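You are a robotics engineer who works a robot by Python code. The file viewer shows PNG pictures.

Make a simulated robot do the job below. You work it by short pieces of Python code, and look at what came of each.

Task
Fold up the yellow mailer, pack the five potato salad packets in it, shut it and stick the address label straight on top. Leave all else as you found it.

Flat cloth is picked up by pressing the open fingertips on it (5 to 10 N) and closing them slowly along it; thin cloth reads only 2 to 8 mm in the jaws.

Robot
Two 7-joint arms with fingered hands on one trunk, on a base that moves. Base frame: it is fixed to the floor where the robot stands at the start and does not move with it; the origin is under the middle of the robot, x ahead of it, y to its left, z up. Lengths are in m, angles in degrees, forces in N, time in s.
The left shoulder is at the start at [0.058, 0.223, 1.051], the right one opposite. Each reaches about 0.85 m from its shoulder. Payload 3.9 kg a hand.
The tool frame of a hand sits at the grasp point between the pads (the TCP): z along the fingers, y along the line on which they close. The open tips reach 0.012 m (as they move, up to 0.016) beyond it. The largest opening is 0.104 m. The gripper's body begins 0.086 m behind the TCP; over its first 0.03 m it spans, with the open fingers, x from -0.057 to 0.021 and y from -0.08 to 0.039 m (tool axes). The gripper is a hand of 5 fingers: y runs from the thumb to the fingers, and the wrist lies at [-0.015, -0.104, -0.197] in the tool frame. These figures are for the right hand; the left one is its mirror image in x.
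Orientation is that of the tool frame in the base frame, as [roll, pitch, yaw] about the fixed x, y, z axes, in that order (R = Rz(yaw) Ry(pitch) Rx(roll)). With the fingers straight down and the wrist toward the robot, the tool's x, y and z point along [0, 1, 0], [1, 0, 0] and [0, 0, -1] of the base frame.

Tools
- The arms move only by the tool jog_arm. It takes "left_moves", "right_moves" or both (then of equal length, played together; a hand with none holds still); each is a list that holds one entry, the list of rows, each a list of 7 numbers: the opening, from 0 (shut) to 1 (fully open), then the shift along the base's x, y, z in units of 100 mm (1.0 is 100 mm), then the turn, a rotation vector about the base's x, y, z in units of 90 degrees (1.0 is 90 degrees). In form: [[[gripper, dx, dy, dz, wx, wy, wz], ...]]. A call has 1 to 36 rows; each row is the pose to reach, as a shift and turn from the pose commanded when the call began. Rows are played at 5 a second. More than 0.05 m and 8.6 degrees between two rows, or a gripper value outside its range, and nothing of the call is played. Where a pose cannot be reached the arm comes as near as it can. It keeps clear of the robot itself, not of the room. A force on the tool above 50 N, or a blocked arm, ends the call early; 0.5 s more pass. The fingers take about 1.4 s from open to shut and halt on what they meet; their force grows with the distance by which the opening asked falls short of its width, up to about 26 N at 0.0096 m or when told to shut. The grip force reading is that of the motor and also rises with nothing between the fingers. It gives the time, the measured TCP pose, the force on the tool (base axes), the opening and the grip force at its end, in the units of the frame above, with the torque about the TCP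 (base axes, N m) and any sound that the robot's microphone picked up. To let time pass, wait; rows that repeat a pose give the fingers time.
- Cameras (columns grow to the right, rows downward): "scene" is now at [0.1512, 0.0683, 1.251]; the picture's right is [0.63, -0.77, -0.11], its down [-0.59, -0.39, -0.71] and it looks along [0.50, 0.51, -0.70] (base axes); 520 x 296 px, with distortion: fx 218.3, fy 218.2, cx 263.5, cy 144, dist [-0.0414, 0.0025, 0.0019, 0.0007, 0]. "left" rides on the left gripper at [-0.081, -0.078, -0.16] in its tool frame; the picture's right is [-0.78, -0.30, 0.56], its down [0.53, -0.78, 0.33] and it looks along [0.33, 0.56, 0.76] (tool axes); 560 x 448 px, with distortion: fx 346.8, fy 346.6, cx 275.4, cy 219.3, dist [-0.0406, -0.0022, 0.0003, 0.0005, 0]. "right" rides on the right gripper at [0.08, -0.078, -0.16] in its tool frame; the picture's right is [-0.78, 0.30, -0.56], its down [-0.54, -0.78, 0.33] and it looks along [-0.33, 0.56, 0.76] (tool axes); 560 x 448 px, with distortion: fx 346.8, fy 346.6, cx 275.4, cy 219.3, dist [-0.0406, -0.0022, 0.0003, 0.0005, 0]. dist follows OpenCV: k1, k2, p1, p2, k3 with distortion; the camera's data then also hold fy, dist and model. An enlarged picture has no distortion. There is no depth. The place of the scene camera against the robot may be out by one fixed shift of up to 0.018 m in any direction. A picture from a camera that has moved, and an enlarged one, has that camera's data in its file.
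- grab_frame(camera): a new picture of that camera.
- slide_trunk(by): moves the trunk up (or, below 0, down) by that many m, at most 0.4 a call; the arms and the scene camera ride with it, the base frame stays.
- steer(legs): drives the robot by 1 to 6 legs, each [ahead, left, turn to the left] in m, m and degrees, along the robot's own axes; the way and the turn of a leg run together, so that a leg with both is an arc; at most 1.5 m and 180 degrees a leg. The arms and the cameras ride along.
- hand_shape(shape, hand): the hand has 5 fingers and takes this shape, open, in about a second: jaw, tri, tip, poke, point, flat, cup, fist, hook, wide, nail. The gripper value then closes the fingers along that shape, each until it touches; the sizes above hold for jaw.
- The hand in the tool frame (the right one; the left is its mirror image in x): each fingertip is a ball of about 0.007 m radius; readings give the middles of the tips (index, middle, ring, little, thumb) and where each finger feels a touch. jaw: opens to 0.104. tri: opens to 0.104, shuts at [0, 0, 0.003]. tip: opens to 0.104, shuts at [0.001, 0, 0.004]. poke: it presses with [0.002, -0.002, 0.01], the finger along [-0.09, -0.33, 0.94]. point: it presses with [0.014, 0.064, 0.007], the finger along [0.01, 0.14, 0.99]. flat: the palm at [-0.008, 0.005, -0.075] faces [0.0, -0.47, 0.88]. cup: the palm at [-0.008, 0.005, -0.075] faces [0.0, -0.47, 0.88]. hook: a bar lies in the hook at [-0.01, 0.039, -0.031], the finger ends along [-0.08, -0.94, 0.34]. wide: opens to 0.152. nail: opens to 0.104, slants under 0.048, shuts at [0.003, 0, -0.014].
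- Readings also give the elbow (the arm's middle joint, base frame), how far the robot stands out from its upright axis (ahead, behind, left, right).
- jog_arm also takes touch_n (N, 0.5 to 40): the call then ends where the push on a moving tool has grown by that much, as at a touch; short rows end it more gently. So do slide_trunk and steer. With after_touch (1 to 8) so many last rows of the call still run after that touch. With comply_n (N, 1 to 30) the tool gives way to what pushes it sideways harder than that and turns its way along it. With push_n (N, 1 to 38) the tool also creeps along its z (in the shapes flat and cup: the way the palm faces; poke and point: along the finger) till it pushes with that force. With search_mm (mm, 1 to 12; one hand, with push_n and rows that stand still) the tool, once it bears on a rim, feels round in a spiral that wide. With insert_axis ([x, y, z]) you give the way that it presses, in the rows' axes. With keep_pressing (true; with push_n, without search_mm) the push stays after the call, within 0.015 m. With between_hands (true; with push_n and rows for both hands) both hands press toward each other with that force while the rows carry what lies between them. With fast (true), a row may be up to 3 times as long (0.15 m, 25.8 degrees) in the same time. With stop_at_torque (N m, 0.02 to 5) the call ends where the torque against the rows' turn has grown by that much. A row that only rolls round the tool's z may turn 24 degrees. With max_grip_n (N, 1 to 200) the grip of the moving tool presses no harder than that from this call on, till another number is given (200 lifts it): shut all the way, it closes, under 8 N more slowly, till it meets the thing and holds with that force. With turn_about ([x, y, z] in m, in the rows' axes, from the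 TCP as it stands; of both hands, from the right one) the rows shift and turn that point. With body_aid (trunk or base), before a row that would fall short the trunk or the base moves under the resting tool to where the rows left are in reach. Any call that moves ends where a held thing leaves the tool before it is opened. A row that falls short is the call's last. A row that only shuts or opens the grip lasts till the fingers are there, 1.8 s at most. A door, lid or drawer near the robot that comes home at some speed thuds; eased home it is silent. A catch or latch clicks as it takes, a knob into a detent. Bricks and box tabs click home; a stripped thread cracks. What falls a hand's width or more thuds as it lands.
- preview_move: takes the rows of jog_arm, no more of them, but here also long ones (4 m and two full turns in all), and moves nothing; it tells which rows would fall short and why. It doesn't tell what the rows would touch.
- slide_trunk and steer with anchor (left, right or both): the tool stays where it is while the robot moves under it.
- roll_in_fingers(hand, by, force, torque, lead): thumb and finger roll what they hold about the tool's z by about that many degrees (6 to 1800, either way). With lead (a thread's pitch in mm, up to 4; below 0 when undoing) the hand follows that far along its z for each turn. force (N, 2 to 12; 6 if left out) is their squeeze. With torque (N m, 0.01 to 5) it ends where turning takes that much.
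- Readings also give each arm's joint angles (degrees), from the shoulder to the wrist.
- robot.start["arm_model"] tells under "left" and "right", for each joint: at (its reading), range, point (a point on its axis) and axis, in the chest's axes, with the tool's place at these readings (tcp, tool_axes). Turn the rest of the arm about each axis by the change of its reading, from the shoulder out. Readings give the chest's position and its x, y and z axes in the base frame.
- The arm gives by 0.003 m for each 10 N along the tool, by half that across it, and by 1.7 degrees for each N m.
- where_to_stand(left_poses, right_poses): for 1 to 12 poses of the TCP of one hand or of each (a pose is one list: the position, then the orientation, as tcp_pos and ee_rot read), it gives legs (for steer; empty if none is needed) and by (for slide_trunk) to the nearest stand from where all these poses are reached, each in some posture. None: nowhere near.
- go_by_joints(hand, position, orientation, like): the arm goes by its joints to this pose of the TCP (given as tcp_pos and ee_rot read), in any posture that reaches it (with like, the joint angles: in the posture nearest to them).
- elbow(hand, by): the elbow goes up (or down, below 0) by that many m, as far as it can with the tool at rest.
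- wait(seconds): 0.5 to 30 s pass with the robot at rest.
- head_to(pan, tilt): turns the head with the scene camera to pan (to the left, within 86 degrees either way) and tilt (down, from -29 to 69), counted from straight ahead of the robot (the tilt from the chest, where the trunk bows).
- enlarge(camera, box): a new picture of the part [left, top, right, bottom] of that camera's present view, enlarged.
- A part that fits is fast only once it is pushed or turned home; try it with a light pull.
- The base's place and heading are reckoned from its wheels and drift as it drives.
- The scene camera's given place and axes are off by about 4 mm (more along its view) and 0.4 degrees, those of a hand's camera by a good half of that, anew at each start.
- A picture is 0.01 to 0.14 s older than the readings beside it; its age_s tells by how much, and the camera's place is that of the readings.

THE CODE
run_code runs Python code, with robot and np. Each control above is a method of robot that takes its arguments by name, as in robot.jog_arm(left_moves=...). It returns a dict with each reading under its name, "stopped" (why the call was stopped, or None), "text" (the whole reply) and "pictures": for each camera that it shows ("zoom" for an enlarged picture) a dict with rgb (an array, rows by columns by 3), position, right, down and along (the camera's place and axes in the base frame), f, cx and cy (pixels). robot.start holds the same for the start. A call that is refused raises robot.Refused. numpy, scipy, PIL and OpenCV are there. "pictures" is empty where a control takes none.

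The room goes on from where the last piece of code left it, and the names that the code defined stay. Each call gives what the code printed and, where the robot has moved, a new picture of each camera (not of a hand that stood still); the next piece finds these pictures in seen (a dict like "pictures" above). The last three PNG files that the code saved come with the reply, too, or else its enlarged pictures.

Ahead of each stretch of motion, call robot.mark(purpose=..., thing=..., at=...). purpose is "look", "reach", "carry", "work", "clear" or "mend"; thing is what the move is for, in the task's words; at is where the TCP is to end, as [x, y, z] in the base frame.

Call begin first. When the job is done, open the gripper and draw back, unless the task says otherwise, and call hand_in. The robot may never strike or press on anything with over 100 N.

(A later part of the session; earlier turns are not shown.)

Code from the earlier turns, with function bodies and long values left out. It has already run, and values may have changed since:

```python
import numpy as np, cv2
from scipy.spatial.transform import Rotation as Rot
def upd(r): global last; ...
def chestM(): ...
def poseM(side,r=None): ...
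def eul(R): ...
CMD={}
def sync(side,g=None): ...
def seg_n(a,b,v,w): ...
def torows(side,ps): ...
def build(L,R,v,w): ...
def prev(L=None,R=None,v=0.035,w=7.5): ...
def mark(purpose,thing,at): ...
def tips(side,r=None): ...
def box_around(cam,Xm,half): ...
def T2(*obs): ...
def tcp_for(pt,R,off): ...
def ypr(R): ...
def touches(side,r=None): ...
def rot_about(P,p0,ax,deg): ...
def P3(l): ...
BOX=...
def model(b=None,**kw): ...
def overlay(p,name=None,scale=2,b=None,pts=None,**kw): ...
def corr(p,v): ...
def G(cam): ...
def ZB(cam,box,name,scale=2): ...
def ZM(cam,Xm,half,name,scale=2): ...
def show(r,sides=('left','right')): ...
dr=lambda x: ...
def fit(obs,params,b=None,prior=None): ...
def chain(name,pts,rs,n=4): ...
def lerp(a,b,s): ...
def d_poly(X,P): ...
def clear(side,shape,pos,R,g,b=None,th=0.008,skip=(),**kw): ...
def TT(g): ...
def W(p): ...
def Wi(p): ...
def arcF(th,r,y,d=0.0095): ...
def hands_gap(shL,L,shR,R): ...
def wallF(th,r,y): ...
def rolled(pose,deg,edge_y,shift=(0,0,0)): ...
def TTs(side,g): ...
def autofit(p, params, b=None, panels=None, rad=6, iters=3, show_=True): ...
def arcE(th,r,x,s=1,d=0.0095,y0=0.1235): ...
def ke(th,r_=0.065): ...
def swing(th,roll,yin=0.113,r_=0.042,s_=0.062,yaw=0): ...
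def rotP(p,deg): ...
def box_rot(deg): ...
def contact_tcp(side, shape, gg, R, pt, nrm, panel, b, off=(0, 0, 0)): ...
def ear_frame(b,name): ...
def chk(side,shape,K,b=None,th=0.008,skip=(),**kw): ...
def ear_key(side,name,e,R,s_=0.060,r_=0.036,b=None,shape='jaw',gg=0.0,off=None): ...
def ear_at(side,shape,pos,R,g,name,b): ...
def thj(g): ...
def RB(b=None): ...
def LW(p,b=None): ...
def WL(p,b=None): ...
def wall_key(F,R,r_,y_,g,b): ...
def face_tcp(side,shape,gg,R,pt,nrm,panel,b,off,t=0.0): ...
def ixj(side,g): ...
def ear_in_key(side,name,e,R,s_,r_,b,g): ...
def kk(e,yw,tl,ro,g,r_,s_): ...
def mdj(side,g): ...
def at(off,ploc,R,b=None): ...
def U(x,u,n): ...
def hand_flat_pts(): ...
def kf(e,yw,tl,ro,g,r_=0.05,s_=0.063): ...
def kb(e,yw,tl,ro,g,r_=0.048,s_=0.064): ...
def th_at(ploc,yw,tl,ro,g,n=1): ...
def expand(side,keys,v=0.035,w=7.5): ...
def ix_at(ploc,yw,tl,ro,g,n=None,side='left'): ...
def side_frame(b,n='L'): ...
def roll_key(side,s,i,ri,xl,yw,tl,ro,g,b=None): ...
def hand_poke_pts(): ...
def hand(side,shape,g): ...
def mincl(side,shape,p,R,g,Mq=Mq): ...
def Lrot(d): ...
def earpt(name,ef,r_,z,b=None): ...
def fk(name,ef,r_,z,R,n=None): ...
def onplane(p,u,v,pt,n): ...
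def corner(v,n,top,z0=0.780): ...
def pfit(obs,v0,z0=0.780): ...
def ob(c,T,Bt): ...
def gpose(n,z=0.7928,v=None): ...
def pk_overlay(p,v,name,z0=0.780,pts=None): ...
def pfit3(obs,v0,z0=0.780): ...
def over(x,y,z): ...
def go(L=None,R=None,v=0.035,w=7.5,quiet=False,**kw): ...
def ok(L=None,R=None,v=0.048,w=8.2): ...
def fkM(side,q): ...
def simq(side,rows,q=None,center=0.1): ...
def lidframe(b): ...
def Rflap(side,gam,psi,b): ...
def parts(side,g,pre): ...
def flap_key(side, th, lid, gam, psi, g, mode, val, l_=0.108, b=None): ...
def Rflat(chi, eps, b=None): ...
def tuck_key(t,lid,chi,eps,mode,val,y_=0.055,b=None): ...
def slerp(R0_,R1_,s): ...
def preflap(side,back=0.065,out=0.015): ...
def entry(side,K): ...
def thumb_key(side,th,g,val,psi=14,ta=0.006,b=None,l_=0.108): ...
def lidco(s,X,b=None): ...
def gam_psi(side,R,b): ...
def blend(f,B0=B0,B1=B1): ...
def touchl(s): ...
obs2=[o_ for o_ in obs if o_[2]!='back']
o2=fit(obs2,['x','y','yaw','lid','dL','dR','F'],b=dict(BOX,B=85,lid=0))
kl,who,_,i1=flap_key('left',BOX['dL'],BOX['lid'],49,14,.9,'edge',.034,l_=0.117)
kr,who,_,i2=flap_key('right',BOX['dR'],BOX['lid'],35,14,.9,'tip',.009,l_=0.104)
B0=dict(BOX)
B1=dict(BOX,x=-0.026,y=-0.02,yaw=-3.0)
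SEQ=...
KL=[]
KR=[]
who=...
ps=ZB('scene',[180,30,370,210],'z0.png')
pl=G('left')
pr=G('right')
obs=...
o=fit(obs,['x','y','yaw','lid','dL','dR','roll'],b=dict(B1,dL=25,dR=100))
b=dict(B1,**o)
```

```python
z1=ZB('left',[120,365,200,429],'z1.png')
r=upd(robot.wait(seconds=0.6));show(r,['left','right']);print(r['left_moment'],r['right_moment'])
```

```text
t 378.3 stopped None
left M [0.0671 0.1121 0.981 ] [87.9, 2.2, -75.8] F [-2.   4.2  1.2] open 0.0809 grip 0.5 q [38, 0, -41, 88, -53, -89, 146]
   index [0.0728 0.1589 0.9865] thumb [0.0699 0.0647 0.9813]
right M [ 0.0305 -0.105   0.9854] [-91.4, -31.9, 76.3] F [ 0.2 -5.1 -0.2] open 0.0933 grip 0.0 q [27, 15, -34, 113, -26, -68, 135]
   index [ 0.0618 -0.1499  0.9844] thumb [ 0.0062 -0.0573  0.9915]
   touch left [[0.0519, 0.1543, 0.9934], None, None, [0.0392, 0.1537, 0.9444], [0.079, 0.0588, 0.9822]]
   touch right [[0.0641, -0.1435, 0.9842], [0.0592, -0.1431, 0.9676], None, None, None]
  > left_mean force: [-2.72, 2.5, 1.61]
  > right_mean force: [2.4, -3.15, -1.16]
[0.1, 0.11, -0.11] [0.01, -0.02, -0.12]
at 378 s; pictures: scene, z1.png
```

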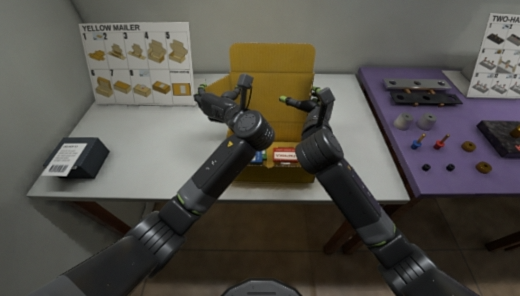

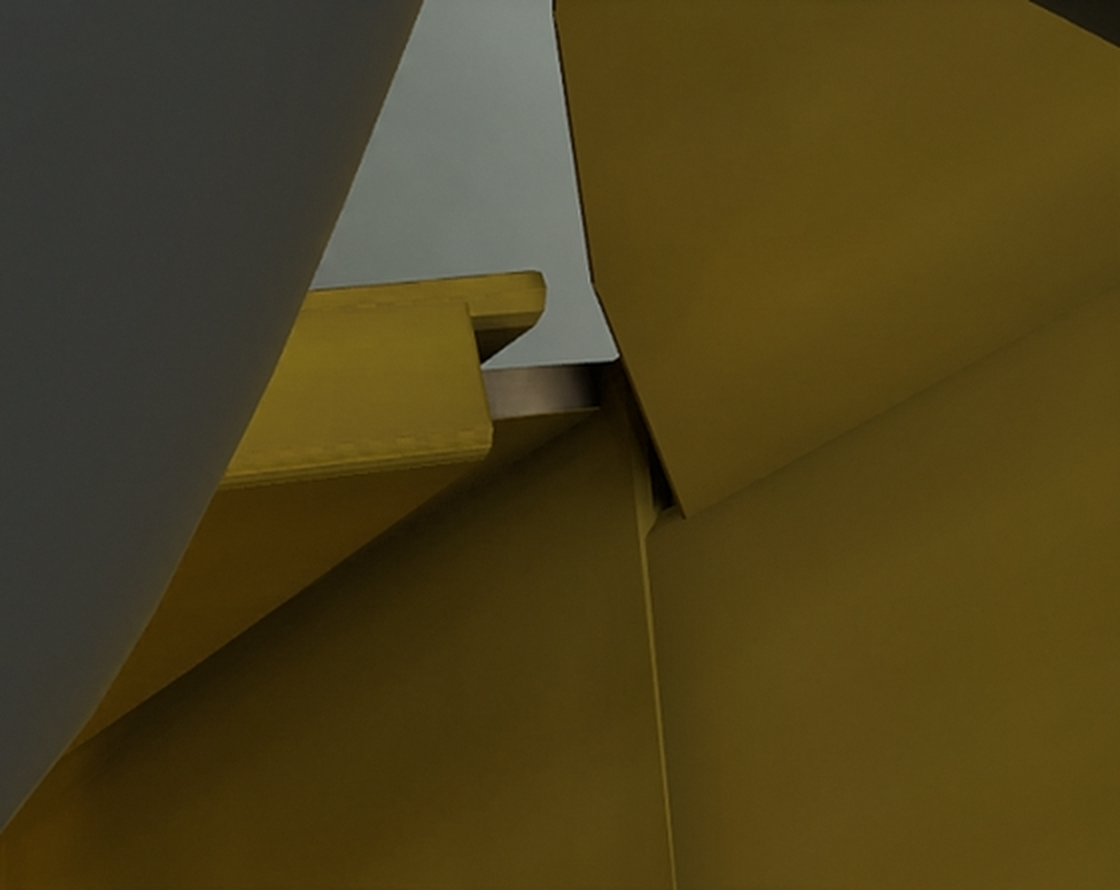

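```python
BOX.update(x=-0.032,y=-0.027,yaw=0.3,lid=-6.3,dL=21.5,dR=100,roll=0.0)
for s in('left','right'):
    print(s,gam_psi(s,CMD[s][1],BOX),[lidco(s,X) for X in tips(s)],touchl(s))
kl,who,_,i1=flap_key('left',21.5,BOX['lid'],0.3,14,.8,'edge',.022,l_=0.108);oL=CMD['left'][0]-kl[0];print(oL,who,i1)
kr,who,_,i2=flap_key('right',100,BOX['lid'],31,14,.9,'tip',.02,l_=0.104);print(CMD['right'][0]-kr[0],who,i2)
KL=[];ey=lidframe(BOX)[2]
for th,gam,g_,mode,val,off,n in((32,6,.81,'edge',.024,.006,2),(45,13,.83,'edge',.025,.006,2),(58,20,.86,'edge',.026,.006,2),(70,27,.89,'tip',.047,.005,2),(84,34,.9,'tip',.047,.005,2),(97,40,.9,'tip',.047,.005,2),(107,43,.9,'tip',.047,.005,2)):
    k,who,bb,info=flap_key('left',th,BOX['lid'],gam,14,g_,mode,val,l_=0.108);KL.append((k[0]-ey*off,k[1],k[2],n));bb['dR']=100
    print(th,KL[-1][0].round(4),who,info,hands_gap('jaw',KL[-1],'jaw',tuple(CMD['right'])),clear('left','jaw',*k,b=bb))
print(CMD['left'][0].round(4),ok(KL,None))
```

```text
left [ 0.2 14. ] [[0.006, 0.069, 0.124], [0.007, 0.069, 0.107], [0.012, 0.064, 0.09], [0.027, 0.069, 0.077], [0.008, -0.025, 0.118]] [[0.028, 0.064, 0.127], [0.031, 0.064, 0.076], [-0.0, -0.031, 0.121]]
right [30.8 14. ] [[0.018, 0.007, 0.119], [0.019, 0.005, 0.102], [0.024, 0.008, 0.084], [0.038, 0.015, 0.071], [0.074, -0.086, 0.116]] [[0.016, 0.001, 0.12], [0.017, 0.0, 0.103]]
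[-0.00360546 -0.00740281 -0.00102398] m1 {'thumb': array([ 0.006, -0.02 ,  0.118]), 'mid': array([0.005, 0.076, 0.107]), 'wrist': array([ 0.206, -0.074,  0.112])}
[ 0.00203639 -0.0011898  -0.00156777] mtip {'thumb': array([ 0.077, -0.087,  0.118]), 'mid': array([0.021, 0.004, 0.104]), 'wrist': array([ 0.274, -0.027,  0.112])}
32 [0.0561 0.1051 0.9841] m1 {'thumb': array([ 0.025, -0.028,  0.118]), 'mid': array([0.014, 0.069, 0.107]), 'wrist': array([ 0.23 , -0.062,  0.113])} ('wristbase', 'wristbase', 49) {'dL': ('m1', 0)}
45 [0.0394 0.0928 0.9877] m1 {'thumb': array([ 0.048, -0.041,  0.119]), 'mid': array([0.025, 0.056, 0.107]), 'wrist': array([ 0.255, -0.048,  0.114])} ('wristbase', 'wristbase', 57) {'dL': ('m1', 0)}
58 [0.0253 0.0787 0.9908] m1 {'thumb': array([ 0.069, -0.055,  0.12 ]), 'mid': array([0.033, 0.042, 0.107]), 'wrist': array([ 0.275, -0.035,  0.114])} ('wristbase', 'wristbase', 68) {'dL': ('m1', 1)}
70 [0.012  0.0645 0.9949] m1 {'thumb': array([ 0.09 , -0.069,  0.121]), 'mid': array([0.041, 0.025, 0.108]), 'wrist': array([ 0.291, -0.023,  0.116])} ('thtip', 'thtip', 60) {'dL': ('m1', 1)}
84 [0.0018 0.0561 0.9973] mtip {'thumb': array([ 0.106, -0.075,  0.122]), 'mid': array([0.046, 0.013, 0.108]), 'wrist': array([ 0.3  , -0.005,  0.116])} ('thtip', 'thtip', 60) {'dL': ('mtip', 2)}
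97 [-0.004   0.0486  0.9986] mtip {'thumb': array([ 0.117, -0.079,  0.122]), 'mid': array([0.048, 0.002, 0.108]), 'wrist': array([0.303, 0.011, 0.116])} ('thtip', 'thtip', 61) {'dL': ('mtip', 2)}
107 [-0.0055  0.0423  0.999 ] mtip {'thumb': array([ 0.121, -0.083,  0.122]), 'mid': array([ 0.047, -0.006,  0.108]), 'wrist': array([0.301, 0.016, 0.116])} ('thtip', 'thtip', 60) {'dL': ('mtip', 2)}
[0.066  0.1112 0.9802] True
at 378 s; pictures: scene
```

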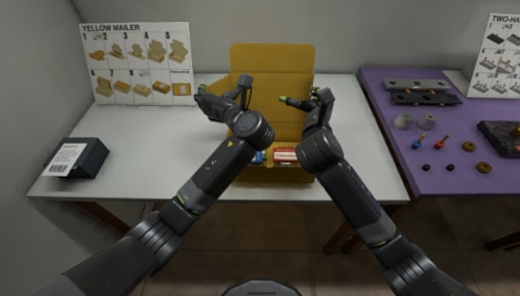

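```python
KL=[]
for th,gam,g_,mode,val,off,l_,n in((32,6,.81,'edge',.024,.008,.1075,2),(45,13,.83,'edge',.025,.008,.107,2),(58,20,.86,'edge',.026,.008,.107,2),(70,27,.89,'tip',.047,.007,.106,2),(84,34,.9,'tip',.047,.006,.106,2),(97,40,.9,'tip',.047,.005,.106,2),(105,43,.9,'tip',.047,.005,.106,2)):
    k,who,bb,info=flap_key('left',th,BOX['lid'],gam,14,g_,mode,val,l_=l_);KL.append((k[0]-ey*off+[-0.001,0,0],k[1],k[2],n))
mark('work','dust flaps of the mailer',KL[-1][0])
r=go(KL,None)
ps=ZB('scene',[180,30,370,210],'z0.png');pl=G('left');pr=G('right')
overlay(ps,'s.png',dL=105);overlay(pl,'l.png',dL=105);overlay(pr,'r.png',dL=105)
for s in('left','right'):
    print(s,[lidco(s,X) for X in tips(s)],touchl(s))
```

```text
t 381.8 stopped None
left M [-0.0067  0.0457  0.9974] [90.4, -42.9, -75.7] F [-0.1  2.5  0.9] open 0.0939 grip 0.1 q [28, 17, -39, 118, -17, -67, 134]
   index [0.0328 0.085  0.9939] thumb [-0.0405  0.0029  1.0064]
   touch left [[0.0355, 0.0798, 0.9937], [0.0301, 0.0785, 0.9762], None, None, None]
   touch right [[0.0626, -0.1423, 0.9841], [0.0573, -0.1424, 0.9674], None, None, None]
left [[0.047, -0.005, 0.123], [0.047, -0.005, 0.106], [0.051, -0.004, 0.09], [0.066, 0.006, 0.075], [0.122, -0.087, 0.121]] [[0.045, -0.01, 0.124], [0.046, -0.011, 0.105]]
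right [[0.02, 0.005, 0.12], [0.019, 0.005, 0.103], [0.025, 0.006, 0.085], [0.04, 0.013, 0.071], [0.076, -0.088, 0.116]] [[0.017, -0.001, 0.119], [0.019, -0.001, 0.102]]
at 382 s; pictures: scene, left, s.png, l.png, r.png
```

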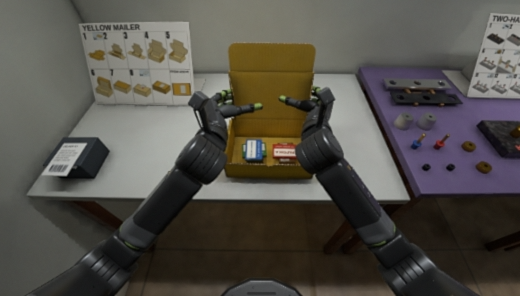

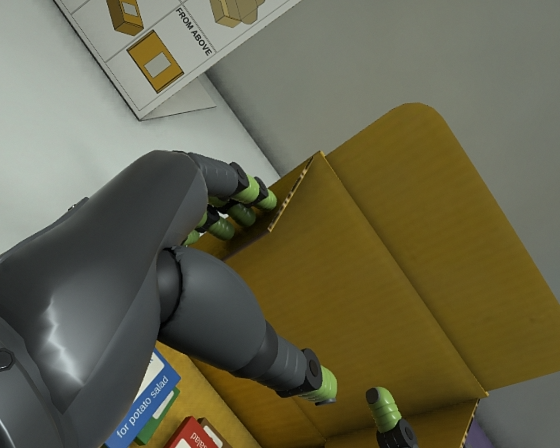

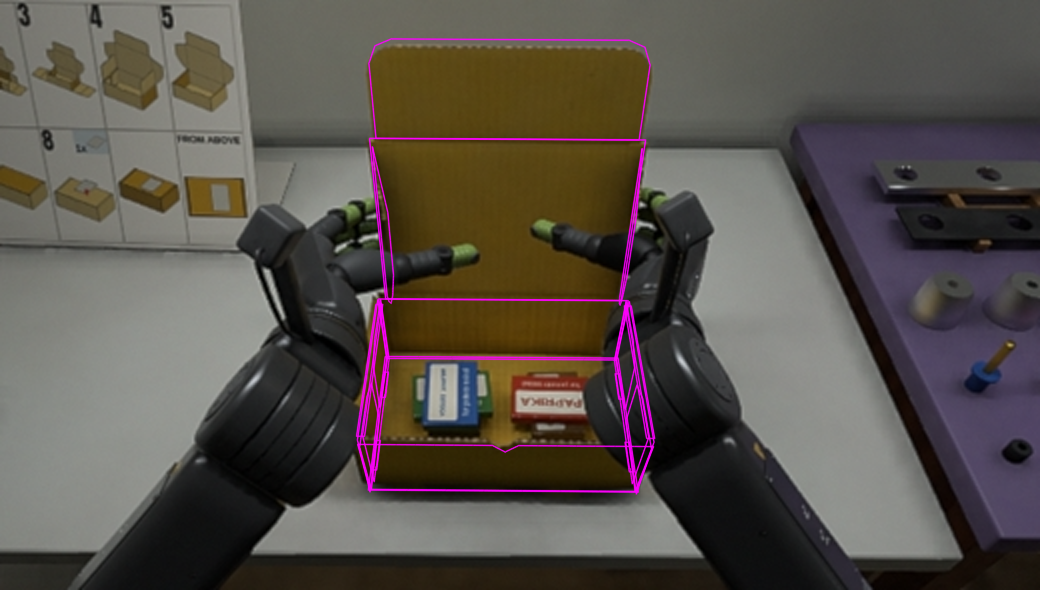

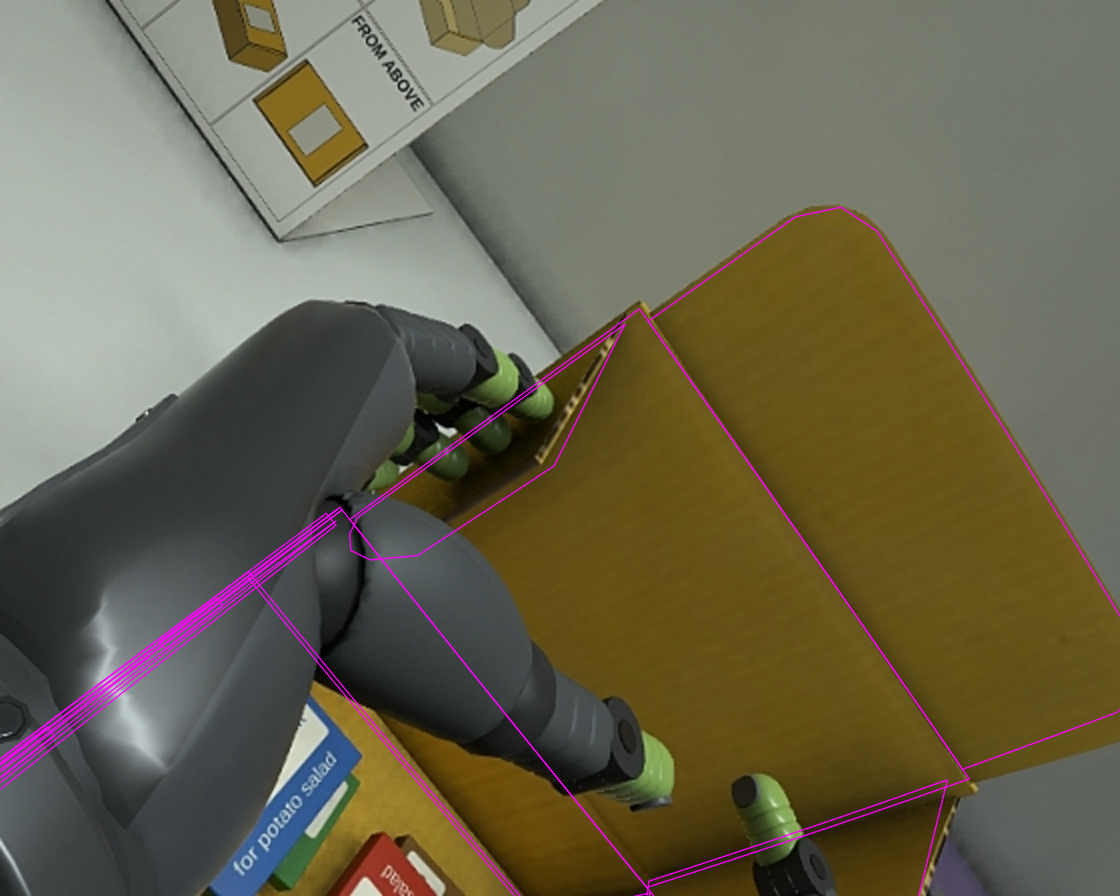

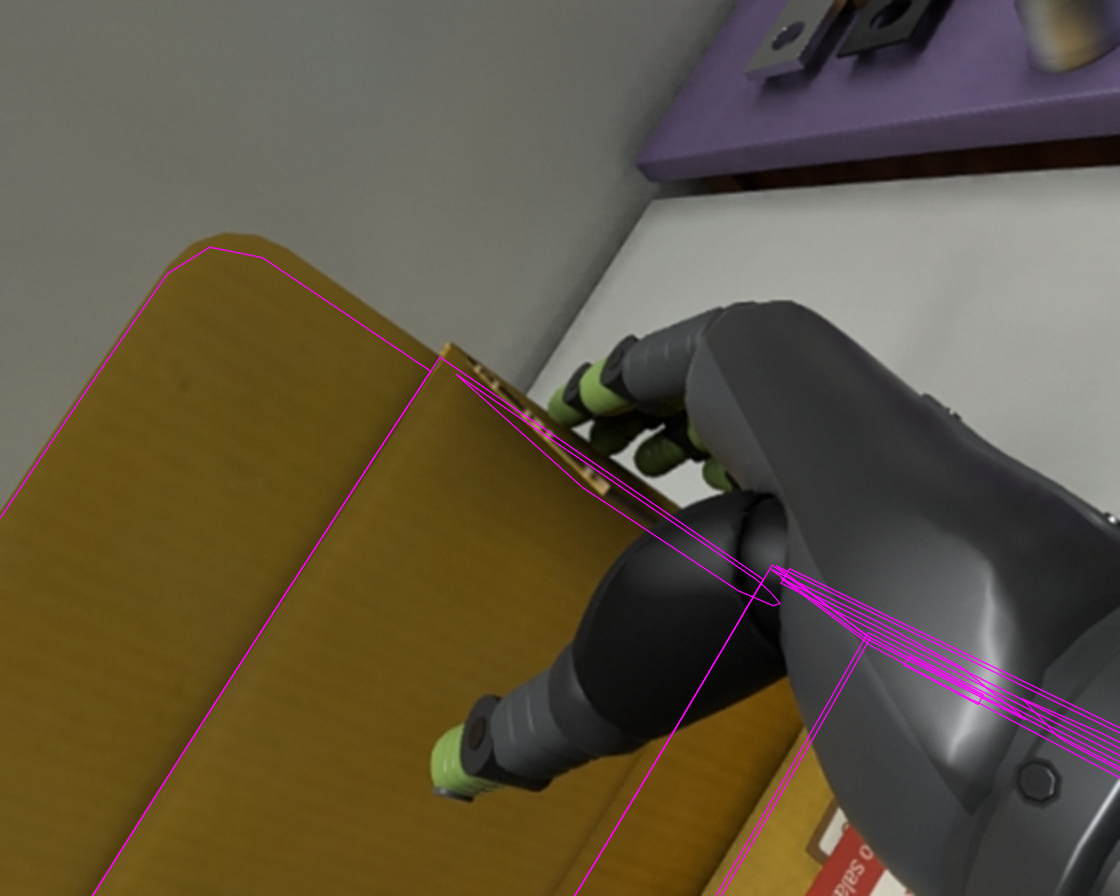

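```python
ps=ZB('scene',[180,30,370,210],'z0.png');pl=G('left');pr=G('right')
obs=[(ps,(370,139),'lid',1),(ps,(645,143),'lid',2),(ps,(366,488),'front',0),(ps,(638,493),'front',6),(ps,(502,450),'front',3),(ps,(380,297),'lid',0),
(pl,(642,304),'lid',1),(pl,(541,461),'dL',5),(pl,(975,790),'lid',2),(pr,(448,346),'lid',2),(pr,(604,493),'dR',5)]
o=fit(obs,['x','y','yaw','lid','dL','dR','F'],b=dict(BOX,dL=103));BOX.update(o)
overlay(ps,'s.png')
for s in('left','right'):
    print(s,gam_psi(s,CMD[s][1],BOX),[lidco(s,X) for X in tips(s)],touchl(s))
def tipmid(side,g): return (mdj(side,g)+ixj(side,g))/2
o_,a,ey,c=lidframe(BOX)
PC={}
for s in('left','right'):
    P=CMD[s][0]+CMD[s][1]@tipmid(s,.9);PC[s]=np.array([(P-o_)@a,(P-o_)@ey,(P-o_)@c]);print(s,PC[s].round(4))
def lidkeys(seq):
    K={'left':[],'right':[]};Bs=[]
    for B,lid,gL,gR,psi,dc,din,n in seq:
        b=dict(BOX,B=B,lid=lid);o_,a,ey,c=lidframe(b);Bs.append(b)
        for s,gam,sg in(('left',gL,1),('right',gR,-1)):
            R=Rflap(s,gam,psi,b);P=o_+a*PC[s][0]+ey*(PC[s][1]-sg*din)+c*(PC[s][2]-dc);K[s].append((P-R@tipmid(s,.9),R,.9,n))
    return K['left'],K['right'],Bs
seq=[(86,-3,43.5,32,14,.002,.001,2),(88.5,5,44,34,14,.003,.0015,2),(89,15,45,37,14,.003,.002,2),(89,26,46,40,14,.003,.002,2),(89,36,47,43,13,.003,.002,2),(89,46,48,45,12,.003,.002,2)]
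KL,KR,Bs=lidkeys(seq)
for l,r_,b in zip(KL,KR,Bs):
    print(l[0].round(3),r_[0].round(3),hands_gap('jaw',l,'jaw',r_),clear('left','jaw',*l[:3],b=b,th=0.015),clear('right','jaw',*r_[:3],b=b,th=0.015))
print(ok(KL,KR))
```

```text
{'x': -0.0308, 'y': -0.026, 'yaw': -0.7603, 'lid': -4.3949, 'dL': 102.4072, 'dR': 98.6593, 'F': 87.0461} res [ 0.  -0.4  1.4 -0.1  0.8 -1.2 -2.5 -0.5 -0.1 -0.   3.1 -0.5 -0.3  3.5
 -0.4  0.3 -0.6  1.2 -0.8  4.3 -1.2 -0.9]
left [42. 14.] [[0.046, -0.005, 0.124], [0.047, -0.005, 0.107], [0.051, -0.004, 0.091], [0.067, 0.006, 0.077], [0.12, -0.088, 0.125]] [[0.044, -0.01, 0.125], [0.046, -0.011, 0.106]]
right [31.8 14. ] [[0.015, 0.004, 0.121], [0.015, 0.005, 0.104], [0.021, 0.006, 0.086], [0.036, 0.013, 0.073], [0.072, -0.087, 0.119]] [[0.012, -0.001, 0.12], [0.015, -0.001, 0.103]]
left [0.0477 0.1075 0.1154]
right [ 0.0143 -0.1218  0.1116]
[-0.015  0.044  0.994] [ 0.024 -0.104  0.984] ('thtip', 'thtip', 63) {'dL': ('mtip', -6)} {'lid': ('ixtip', 6), 'dR': ('mtip', 0)}
[-0.04   0.044  0.985] [-0.001 -0.104  0.981] ('thtip', 'thtip', 63) {'dL': ('ixtip', -6)} {'lid': ('ixtip', 5), 'dR': ('ixtip', 0)}
[-0.06   0.045  0.973] [-0.023 -0.105  0.976] ('thtip', 'thtip', 63) {'dL': ('ixtip', -7)} {'lid': ('ixtip', 3), 'dR': ('ixtip', -1)}
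[-0.078  0.046  0.957] [-0.044 -0.107  0.967] ('thtip', 'thtip', 66) {'dL': ('ixtip', -7)} {'lid': ('ixtip', 2), 'dR': ('ixtip', -1)}
[-0.091  0.047  0.939] [-0.061 -0.109  0.955] ('thtip', 'thtip', 69) {'dL': ('ixtip', -8)} {'lid': ('ixtip', 1), 'dR': ('ixtip', -1)}
[-0.101  0.047  0.92 ] [-0.075 -0.11   0.94 ] ('thtip', 'thtip', 72) {'front': ('l1', 14), 'eFL': ('ltip', 3), 'dL': ('ixtip', -8), 'sL': ('ltip', -3), 'tL': ('ltip', -2), 'iL': ('ltip', -3)} {'lid': ('ixtip', 0), 'dR': ('ixtip', -2)}
True
at 382 s; pictures: scene, z0.png, s.png
```

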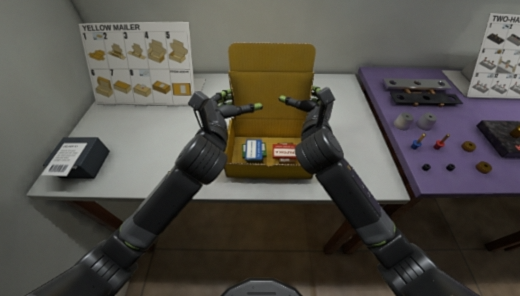

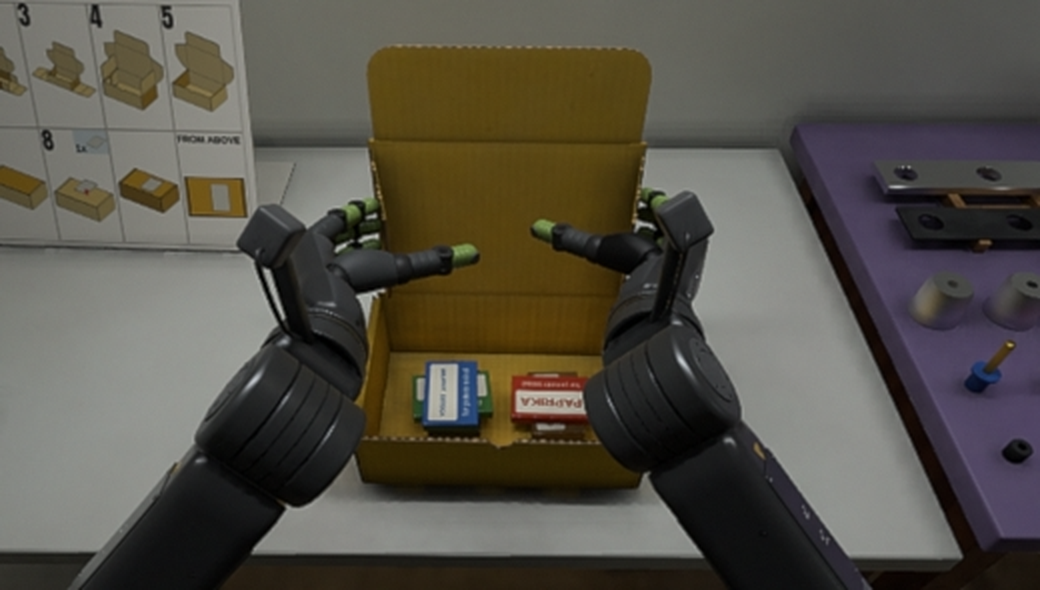

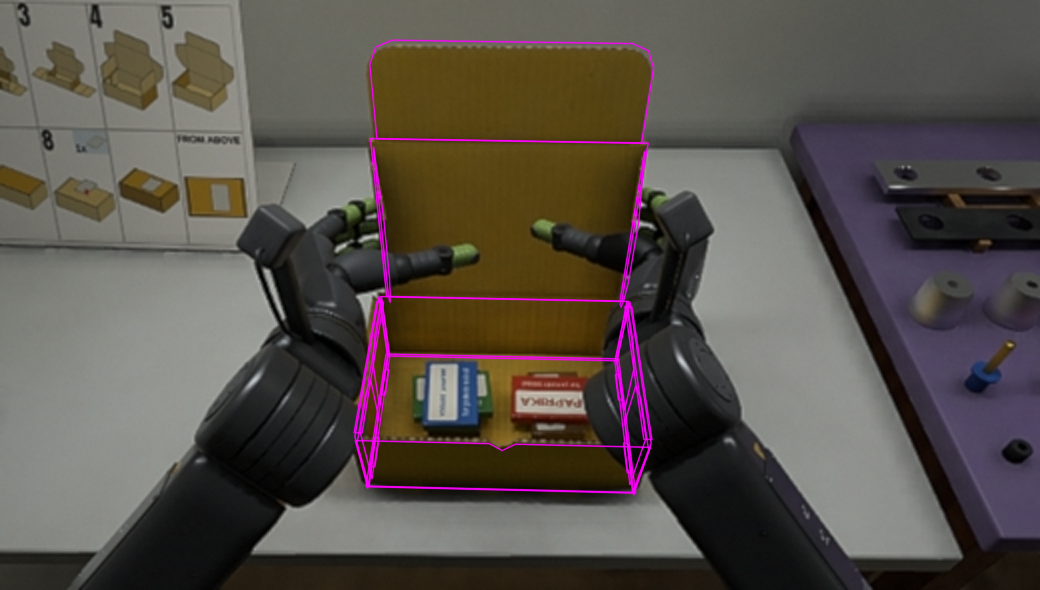

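```python
seq=[(86,-3,42.5,32.5,14,.002,.001,2),(88.5,5,43,34,14,.003,.0015,2),(89,15,44,37,13,.003,.002,2),(89,25,45,40,12,.003,.002,2),(89,33,46,42,11,.003,.002,2),(89,41,47,44,10,.003,.002,2)]
KL,KR,Bs=lidkeys(seq)
print(clear('left','jaw',*KL[-1][:3],b=Bs[-1],th=0.015))
assert ok(KL,KR)
mark('work','lid of the mailer',KL[-1][0])
r=go(KL,KR)
ps=ZB('scene',[180,30,370,210],'z0.png');pl=G('left');pr=G('right')
overlay(ps,'s.png',b=Bs[-1]);overlay(pl,'l.png',b=Bs[-1]);overlay(pr,'r.png',b=Bs[-1])
```

```text
{'eFL': ('ltip', 12), 'dL': ('ixtip', -8), 'sL': ('ltip', 6), 'tL': ('ltip', 7), 'iL': ('ltip', 6)}
  off left [0.0008 0.0017 0.0019] 0.5
  off right [-0.0016 -0.002   0.0009] 0.5
t 385.5 stopped None
left M [-0.0961  0.0483  0.9297] [90.4, -47.9, -79.7] F [ 0.5  0.2 -0.9] open 0.096 grip 0.0 q [8, 25, -42, 126, -33, -51, 144]
   index [-0.0541  0.08    0.928 ] thumb [-0.134   0.0087  0.9369]
right M [-0.0706 -0.1113  0.947 ] [-89.6, -42.9, 80.4] F [0.7 0.  0. ] open 0.0934 grip 0.1 q [8, 29, -33, 127, -27, -51, 142]
   index [-0.0302 -0.1482  0.947 ] thumb [-0.1053 -0.0705  0.9527]
at 386 s; pictures: scene, right, left, s.png, l.png, r.png
```

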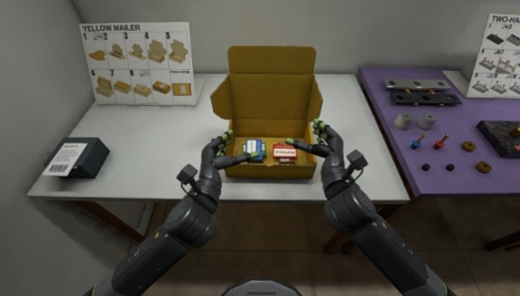

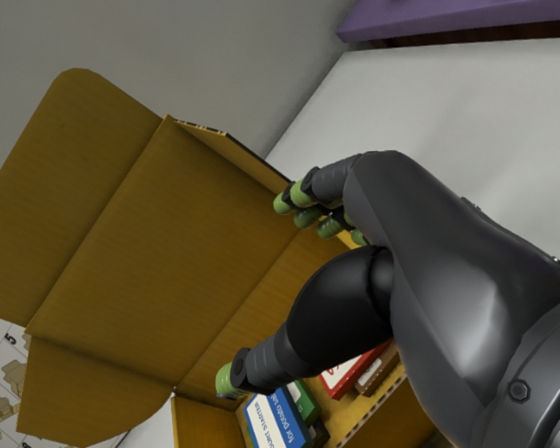

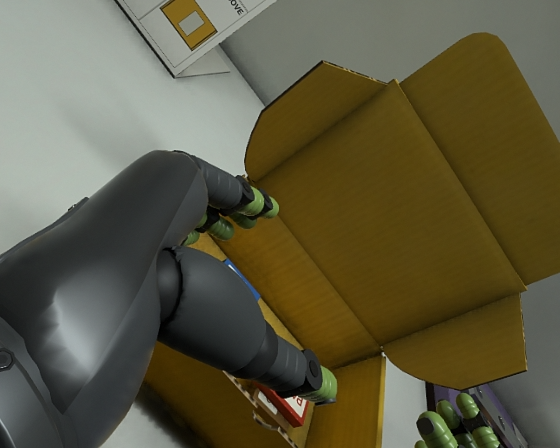

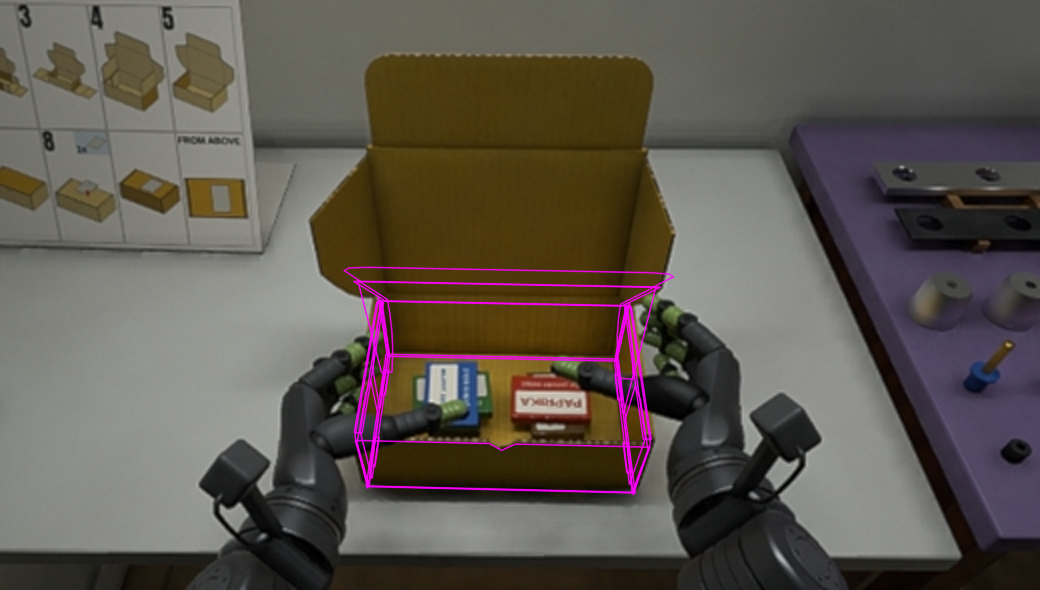

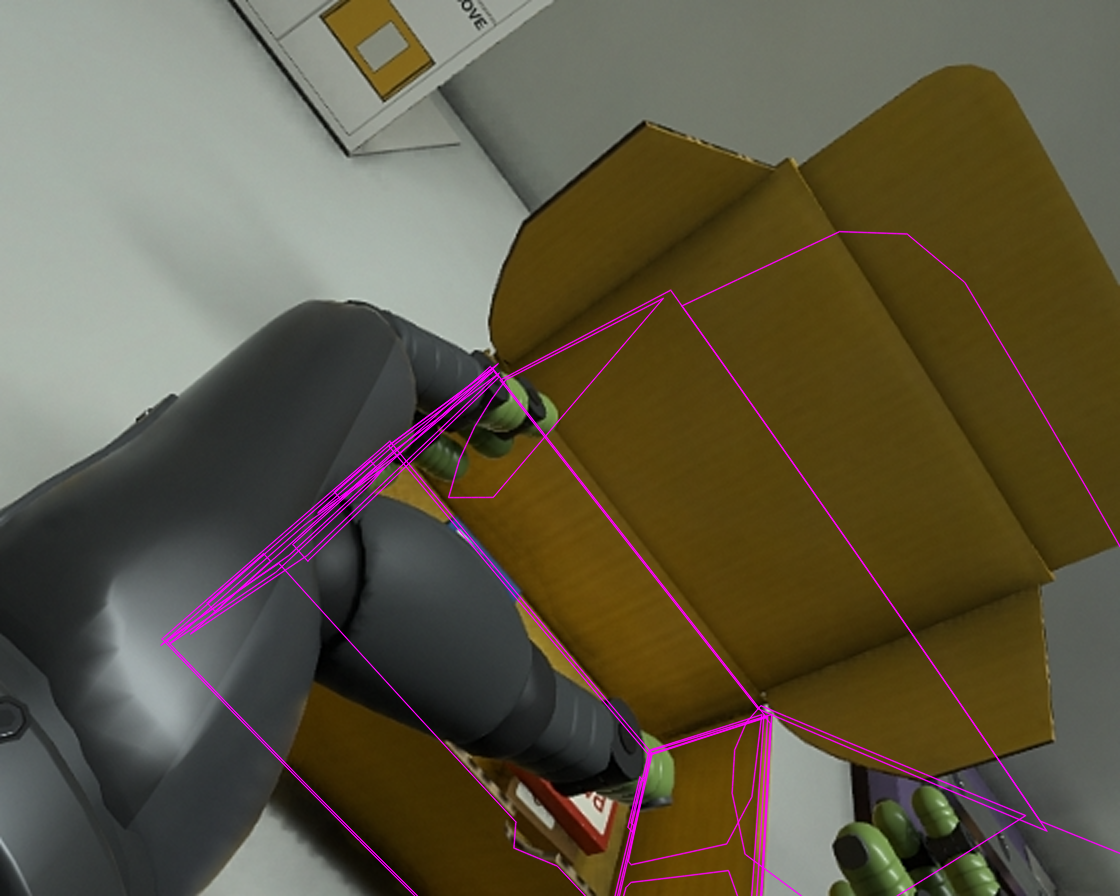

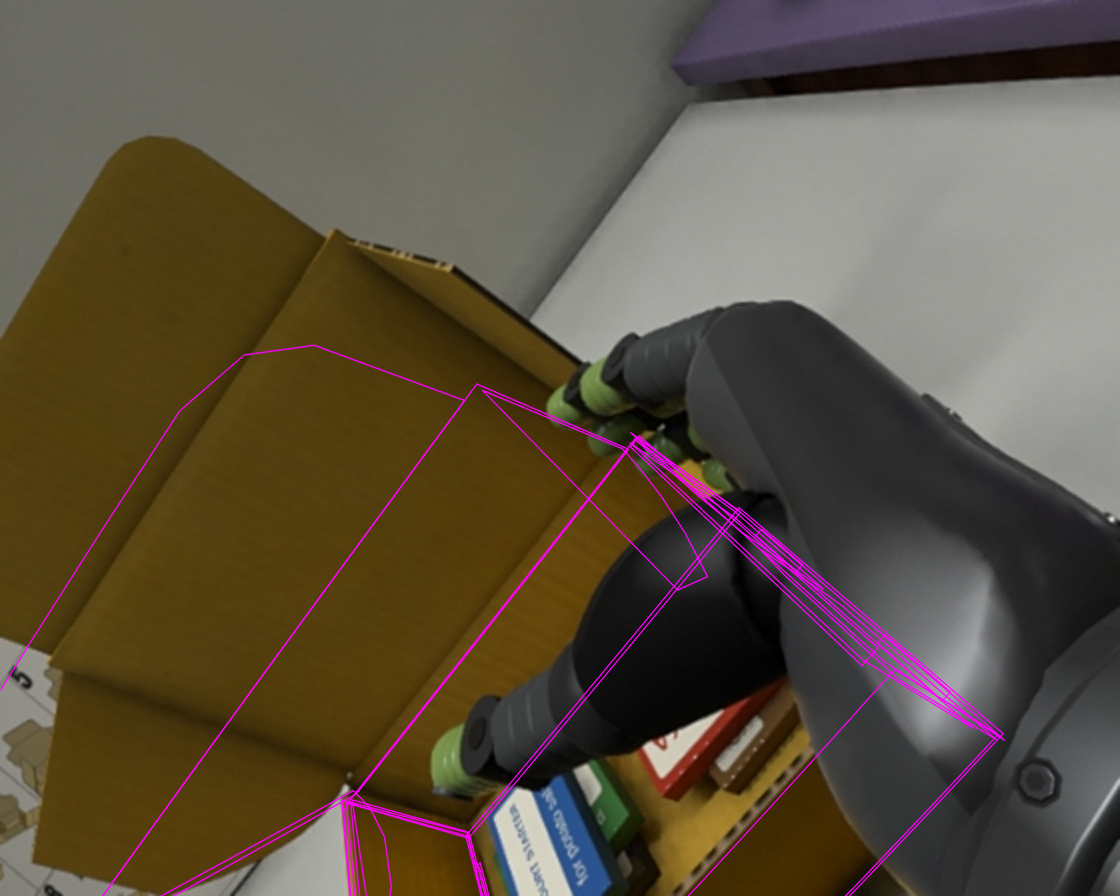

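```python
ps=ZB('scene',[180,30,370,210],'z0.png');pl=G('left');pr=G('right')
obs=[(ps,(368,146),'lid',1),(ps,(645,150),'lid',2),(ps,(366,488),'front',0),(ps,(502,450),'front',3),(ps,(311,223),'dL',5),(ps,(673,236),'dR',5),
(pl,(792,160),'lid',1),(pl,(646,123),'dL',5),(pl,(524,223),'dL',4),(pl,(1053,579),'lid',2),(pl,(1053,741),'dR',5),(pl,(765,693),'lid',3),(pl,(508,362),'lid',0),
(pr,(333,231),'lid',2),(pr,(452,267),'dR',5),(pr,(50,663),'lid',1),(pr,(34,861),'dL',5),(pr,(352,770),'lid',0)]
o=fit(obs,['x','y','yaw','B','lid','dL','dR','F'],b=dict(BOX,dL=50,dR=75,lid=0));BOX.update(o)
overlay(ps,'s.png');overlay(pl,'l.png');overlay(pr,'r.png')
```

```text
{'x': -0.0287, 'y': -0.0251, 'yaw': -1.1728, 'B': 81.669, 'lid': 4.4689, 'dL': 50.6048, 'dR': 72.7197, 'F': 85.3836} res [ 0.2 -1.5  1.7 -0.7  0.2 -2.6 -1.2 -0.1 -1.3 -4.2  2.2 -1.9 -0.5  2.1
 -1.6  1.2 -1.   1.8  0.1 -0.1 -1.2 -0.5 -3.1  0.   0.5  4.  -0.9  2.4
  1.   1.2 -1.8  0.2 -0.8 -1.4  0.6  2.1]
at 386 s; pictures: s.png, l.png, r.png
```

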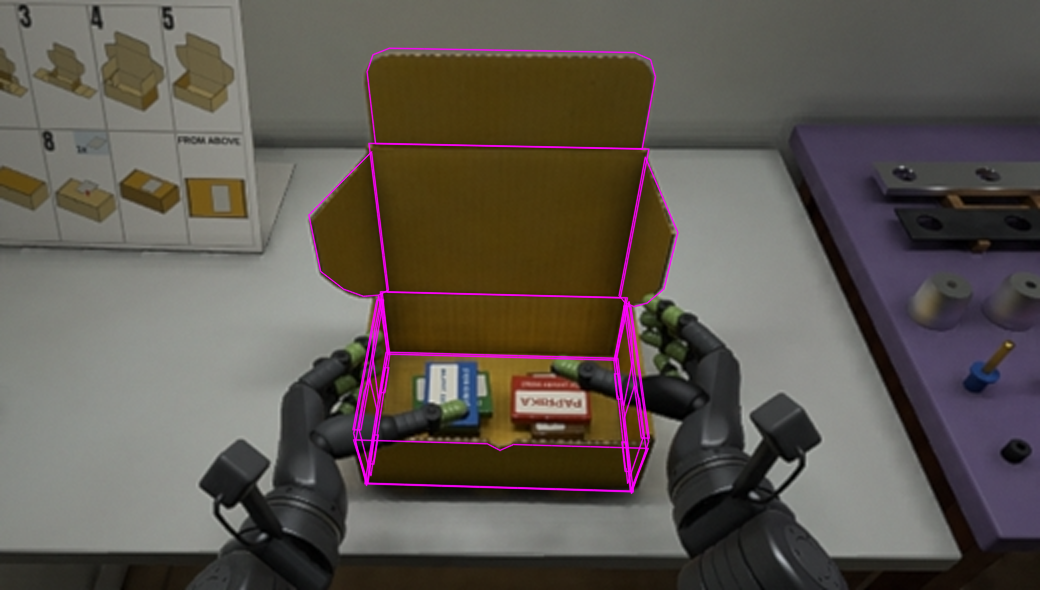

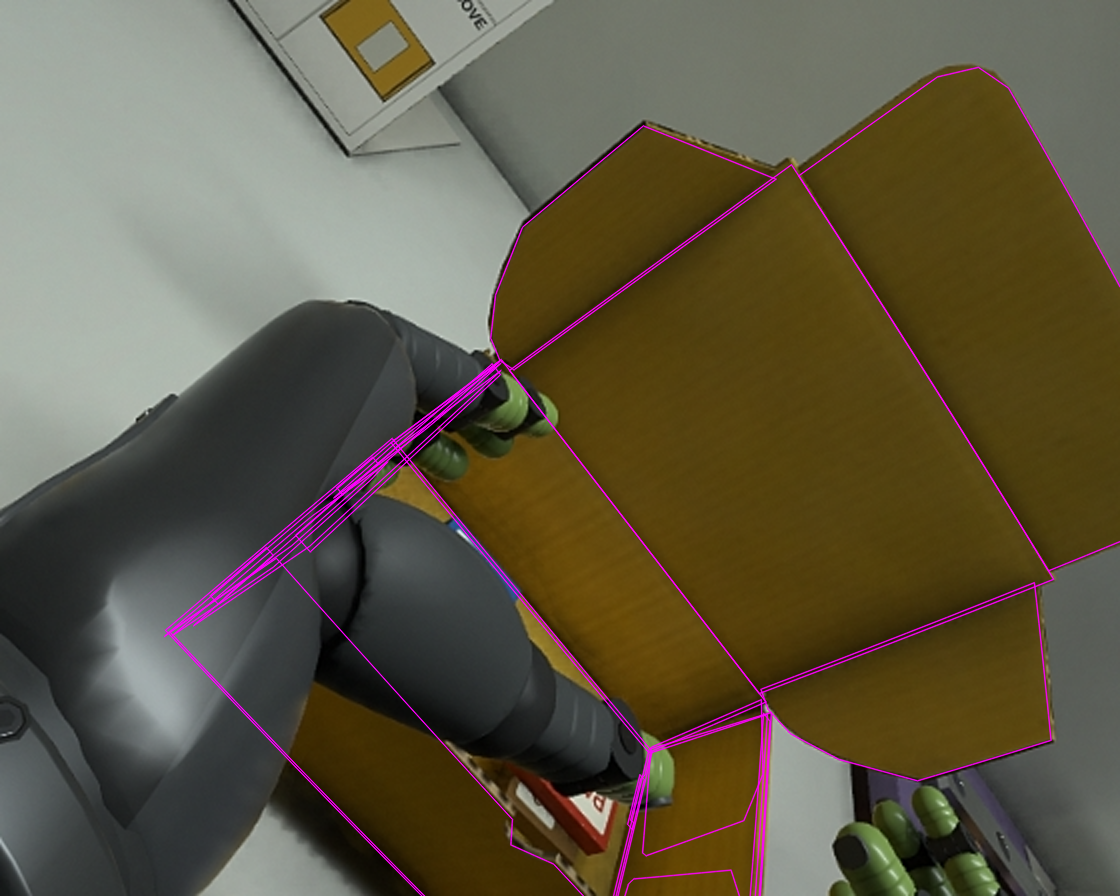

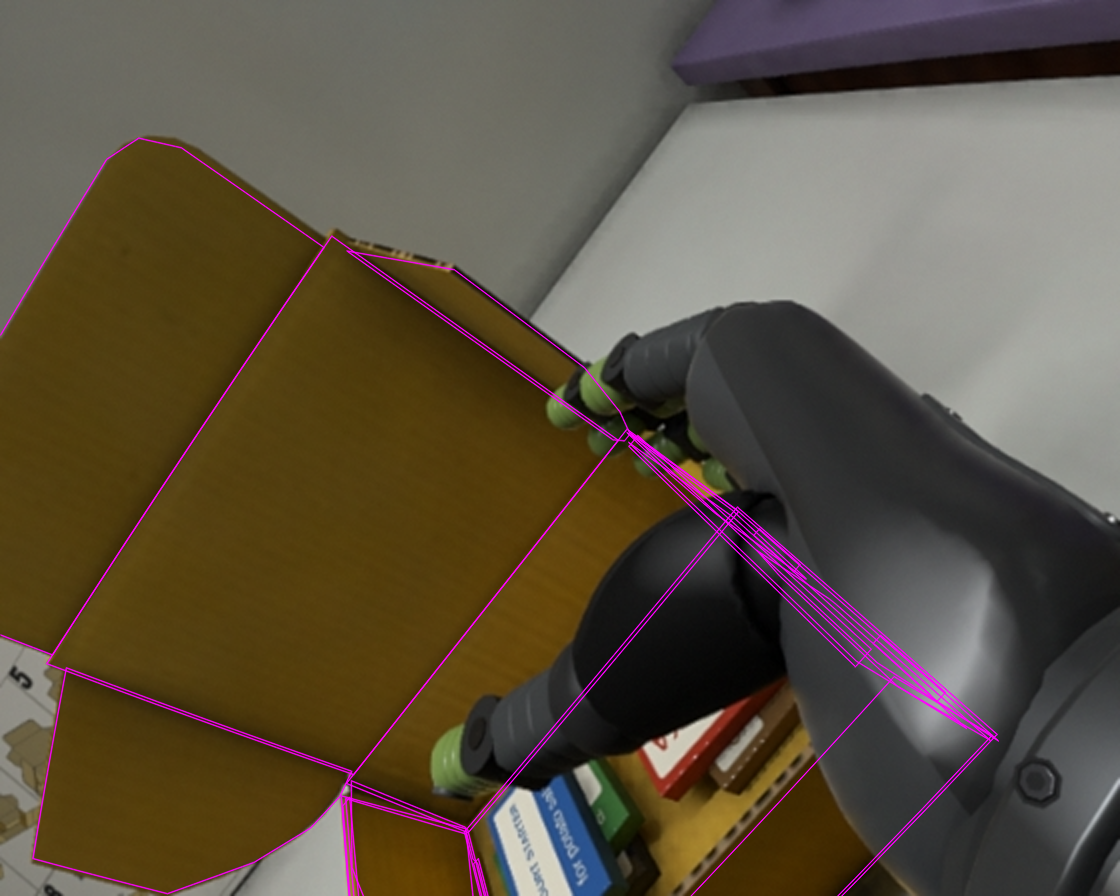

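```python
def pinch_key(th,b,r=0.030,l=0.115,psi=48,back=0.0,g=0.0,dg=0.0,side='right'):
    sg=1 if side=='left' else -1;o_,a,ey,c=lidframe(b);bo=ey*sg;hinge=o_+bo*0.1165
    t=np.radians(th);dd=a*np.sin(t)+bo*np.cos(t);nn=-a*np.cos(t)+bo*np.sin(t);P=hinge+dd*r+c*l+nn*0.0015
    t=np.radians(th-dg);dd=a*np.sin(t)+bo*np.cos(t);nn=-a*np.cos(t)+bo*np.sin(t);p_=np.radians(psi)
    z=-dd*np.cos(p_)-c*np.sin(p_);R=np.stack([np.cross(nn,z),nn,z],1)
    return (P-z*back,R,g)
def pathclear(side,shape,K,b,n=6,th=0.008,start=None):
    prev=start or tuple(CMD[side]);worst={}
    for i,k in enumerate(K):
        for f in np.linspace(0,1,n+1)[1:]:
            p=prev[0]+(k[0]-prev[0])*f;R=Rot.from_rotvec(Rot.from_matrix(k[1]@prev[1].T).as_rotvec()*f).as_matrix()@prev[1];g=prev[2]+(k[2]-prev[2])*f
            for kk,v in clear(side,shape,p,R,g,b=b,th=th).items():
                if kk not in worst or v[1]<worst[kk][1]:worst[kk]=(v[0],v[1],i,round(f,2))
        prev=k
    return worst
for g_ in(0.0,0.5):print(clear('right','jaw',*pinch_key(73,BOX,g=g_),th=0.02))
N,P,rr=hand('right','jaw',0.0);k=pinch_key(73,BOX);d=d_poly(P@k[1].T+k[0],model()['dR'])-rr
print([(N[i],int(d[i]*1000)) for i in np.argsort(d)[:40:2]])
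for B,lid in((83,2),(88,10),(89,25),(89,38)):
    b=dict(BOX,B=B,lid=lid,dR=96,dL=100);k=pinch_key(96,b,dg=4);print(k[0].round(3),ypr(k[1]) ,clear('right','jaw',*k,b=b,th=0.02,skip=('dR',)),(k[0]+k[1]@[-.015,-.104,-.197]).round(3))
KR=[(CMD['right'][0]+[0.0,0.0,0.045],slerp(CMD['right'][1],pinch_key(73,BOX)[1],0.45),0.75),pinch_key(73,BOX,back=0.065,g=0.55),pinch_key(73,BOX,g=0.5)]
print(pathclear('right','jaw',KR,BOX,th=0.015),ok(None,KR))
```

```text
{'lid': ('ixtip', 16), 'dR': ('thtip', -2)}
{}
[('thtip', -1), ('rtip', 0), ('ixtip', 0), ('rtip', 1), ('ixtip', 2), ('th0', 3), ('m0', 4), ('l0', 5), ('r0', 7), ('ix0', 7), ('l0', 9), ('r1', 10), ('ix1', 10), ('th1', 13), ('m1', 14), ('r1', 17), ('ix1', 17), ('th1', 18), ('m1', 21), ('l1', 22)]
[ 0.039 -0.141  0.98 ] (np.float64(-93.0), np.float64(0.2), np.float64(37.0)) {'lid': ('ixtip', 16)} [-0.085 -0.03   1.128]
[ 0.006 -0.141  0.973] (np.float64(-93.5), np.float64(-0.4), np.float64(50.0)) {'lid': ('ixtip', 16)} [-0.148 -0.029  1.089]
[-0.023 -0.14   0.956] (np.float64(-94.8), np.float64(-2.0), np.float64(66.0)) {'lid': ('ixtip', 16)} [-0.204 -0.027  1.024]
[-0.042 -0.14   0.937] (np.float64(-98.9), np.float64(-6.3), np.float64(78.9)) {'lid': ('ixtip', 16)} [-0.233 -0.027  0.962]
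{'dR': ('ixtip', 15, 1, np.float64(0.5))} True
at 386 s; pictures: scene
```

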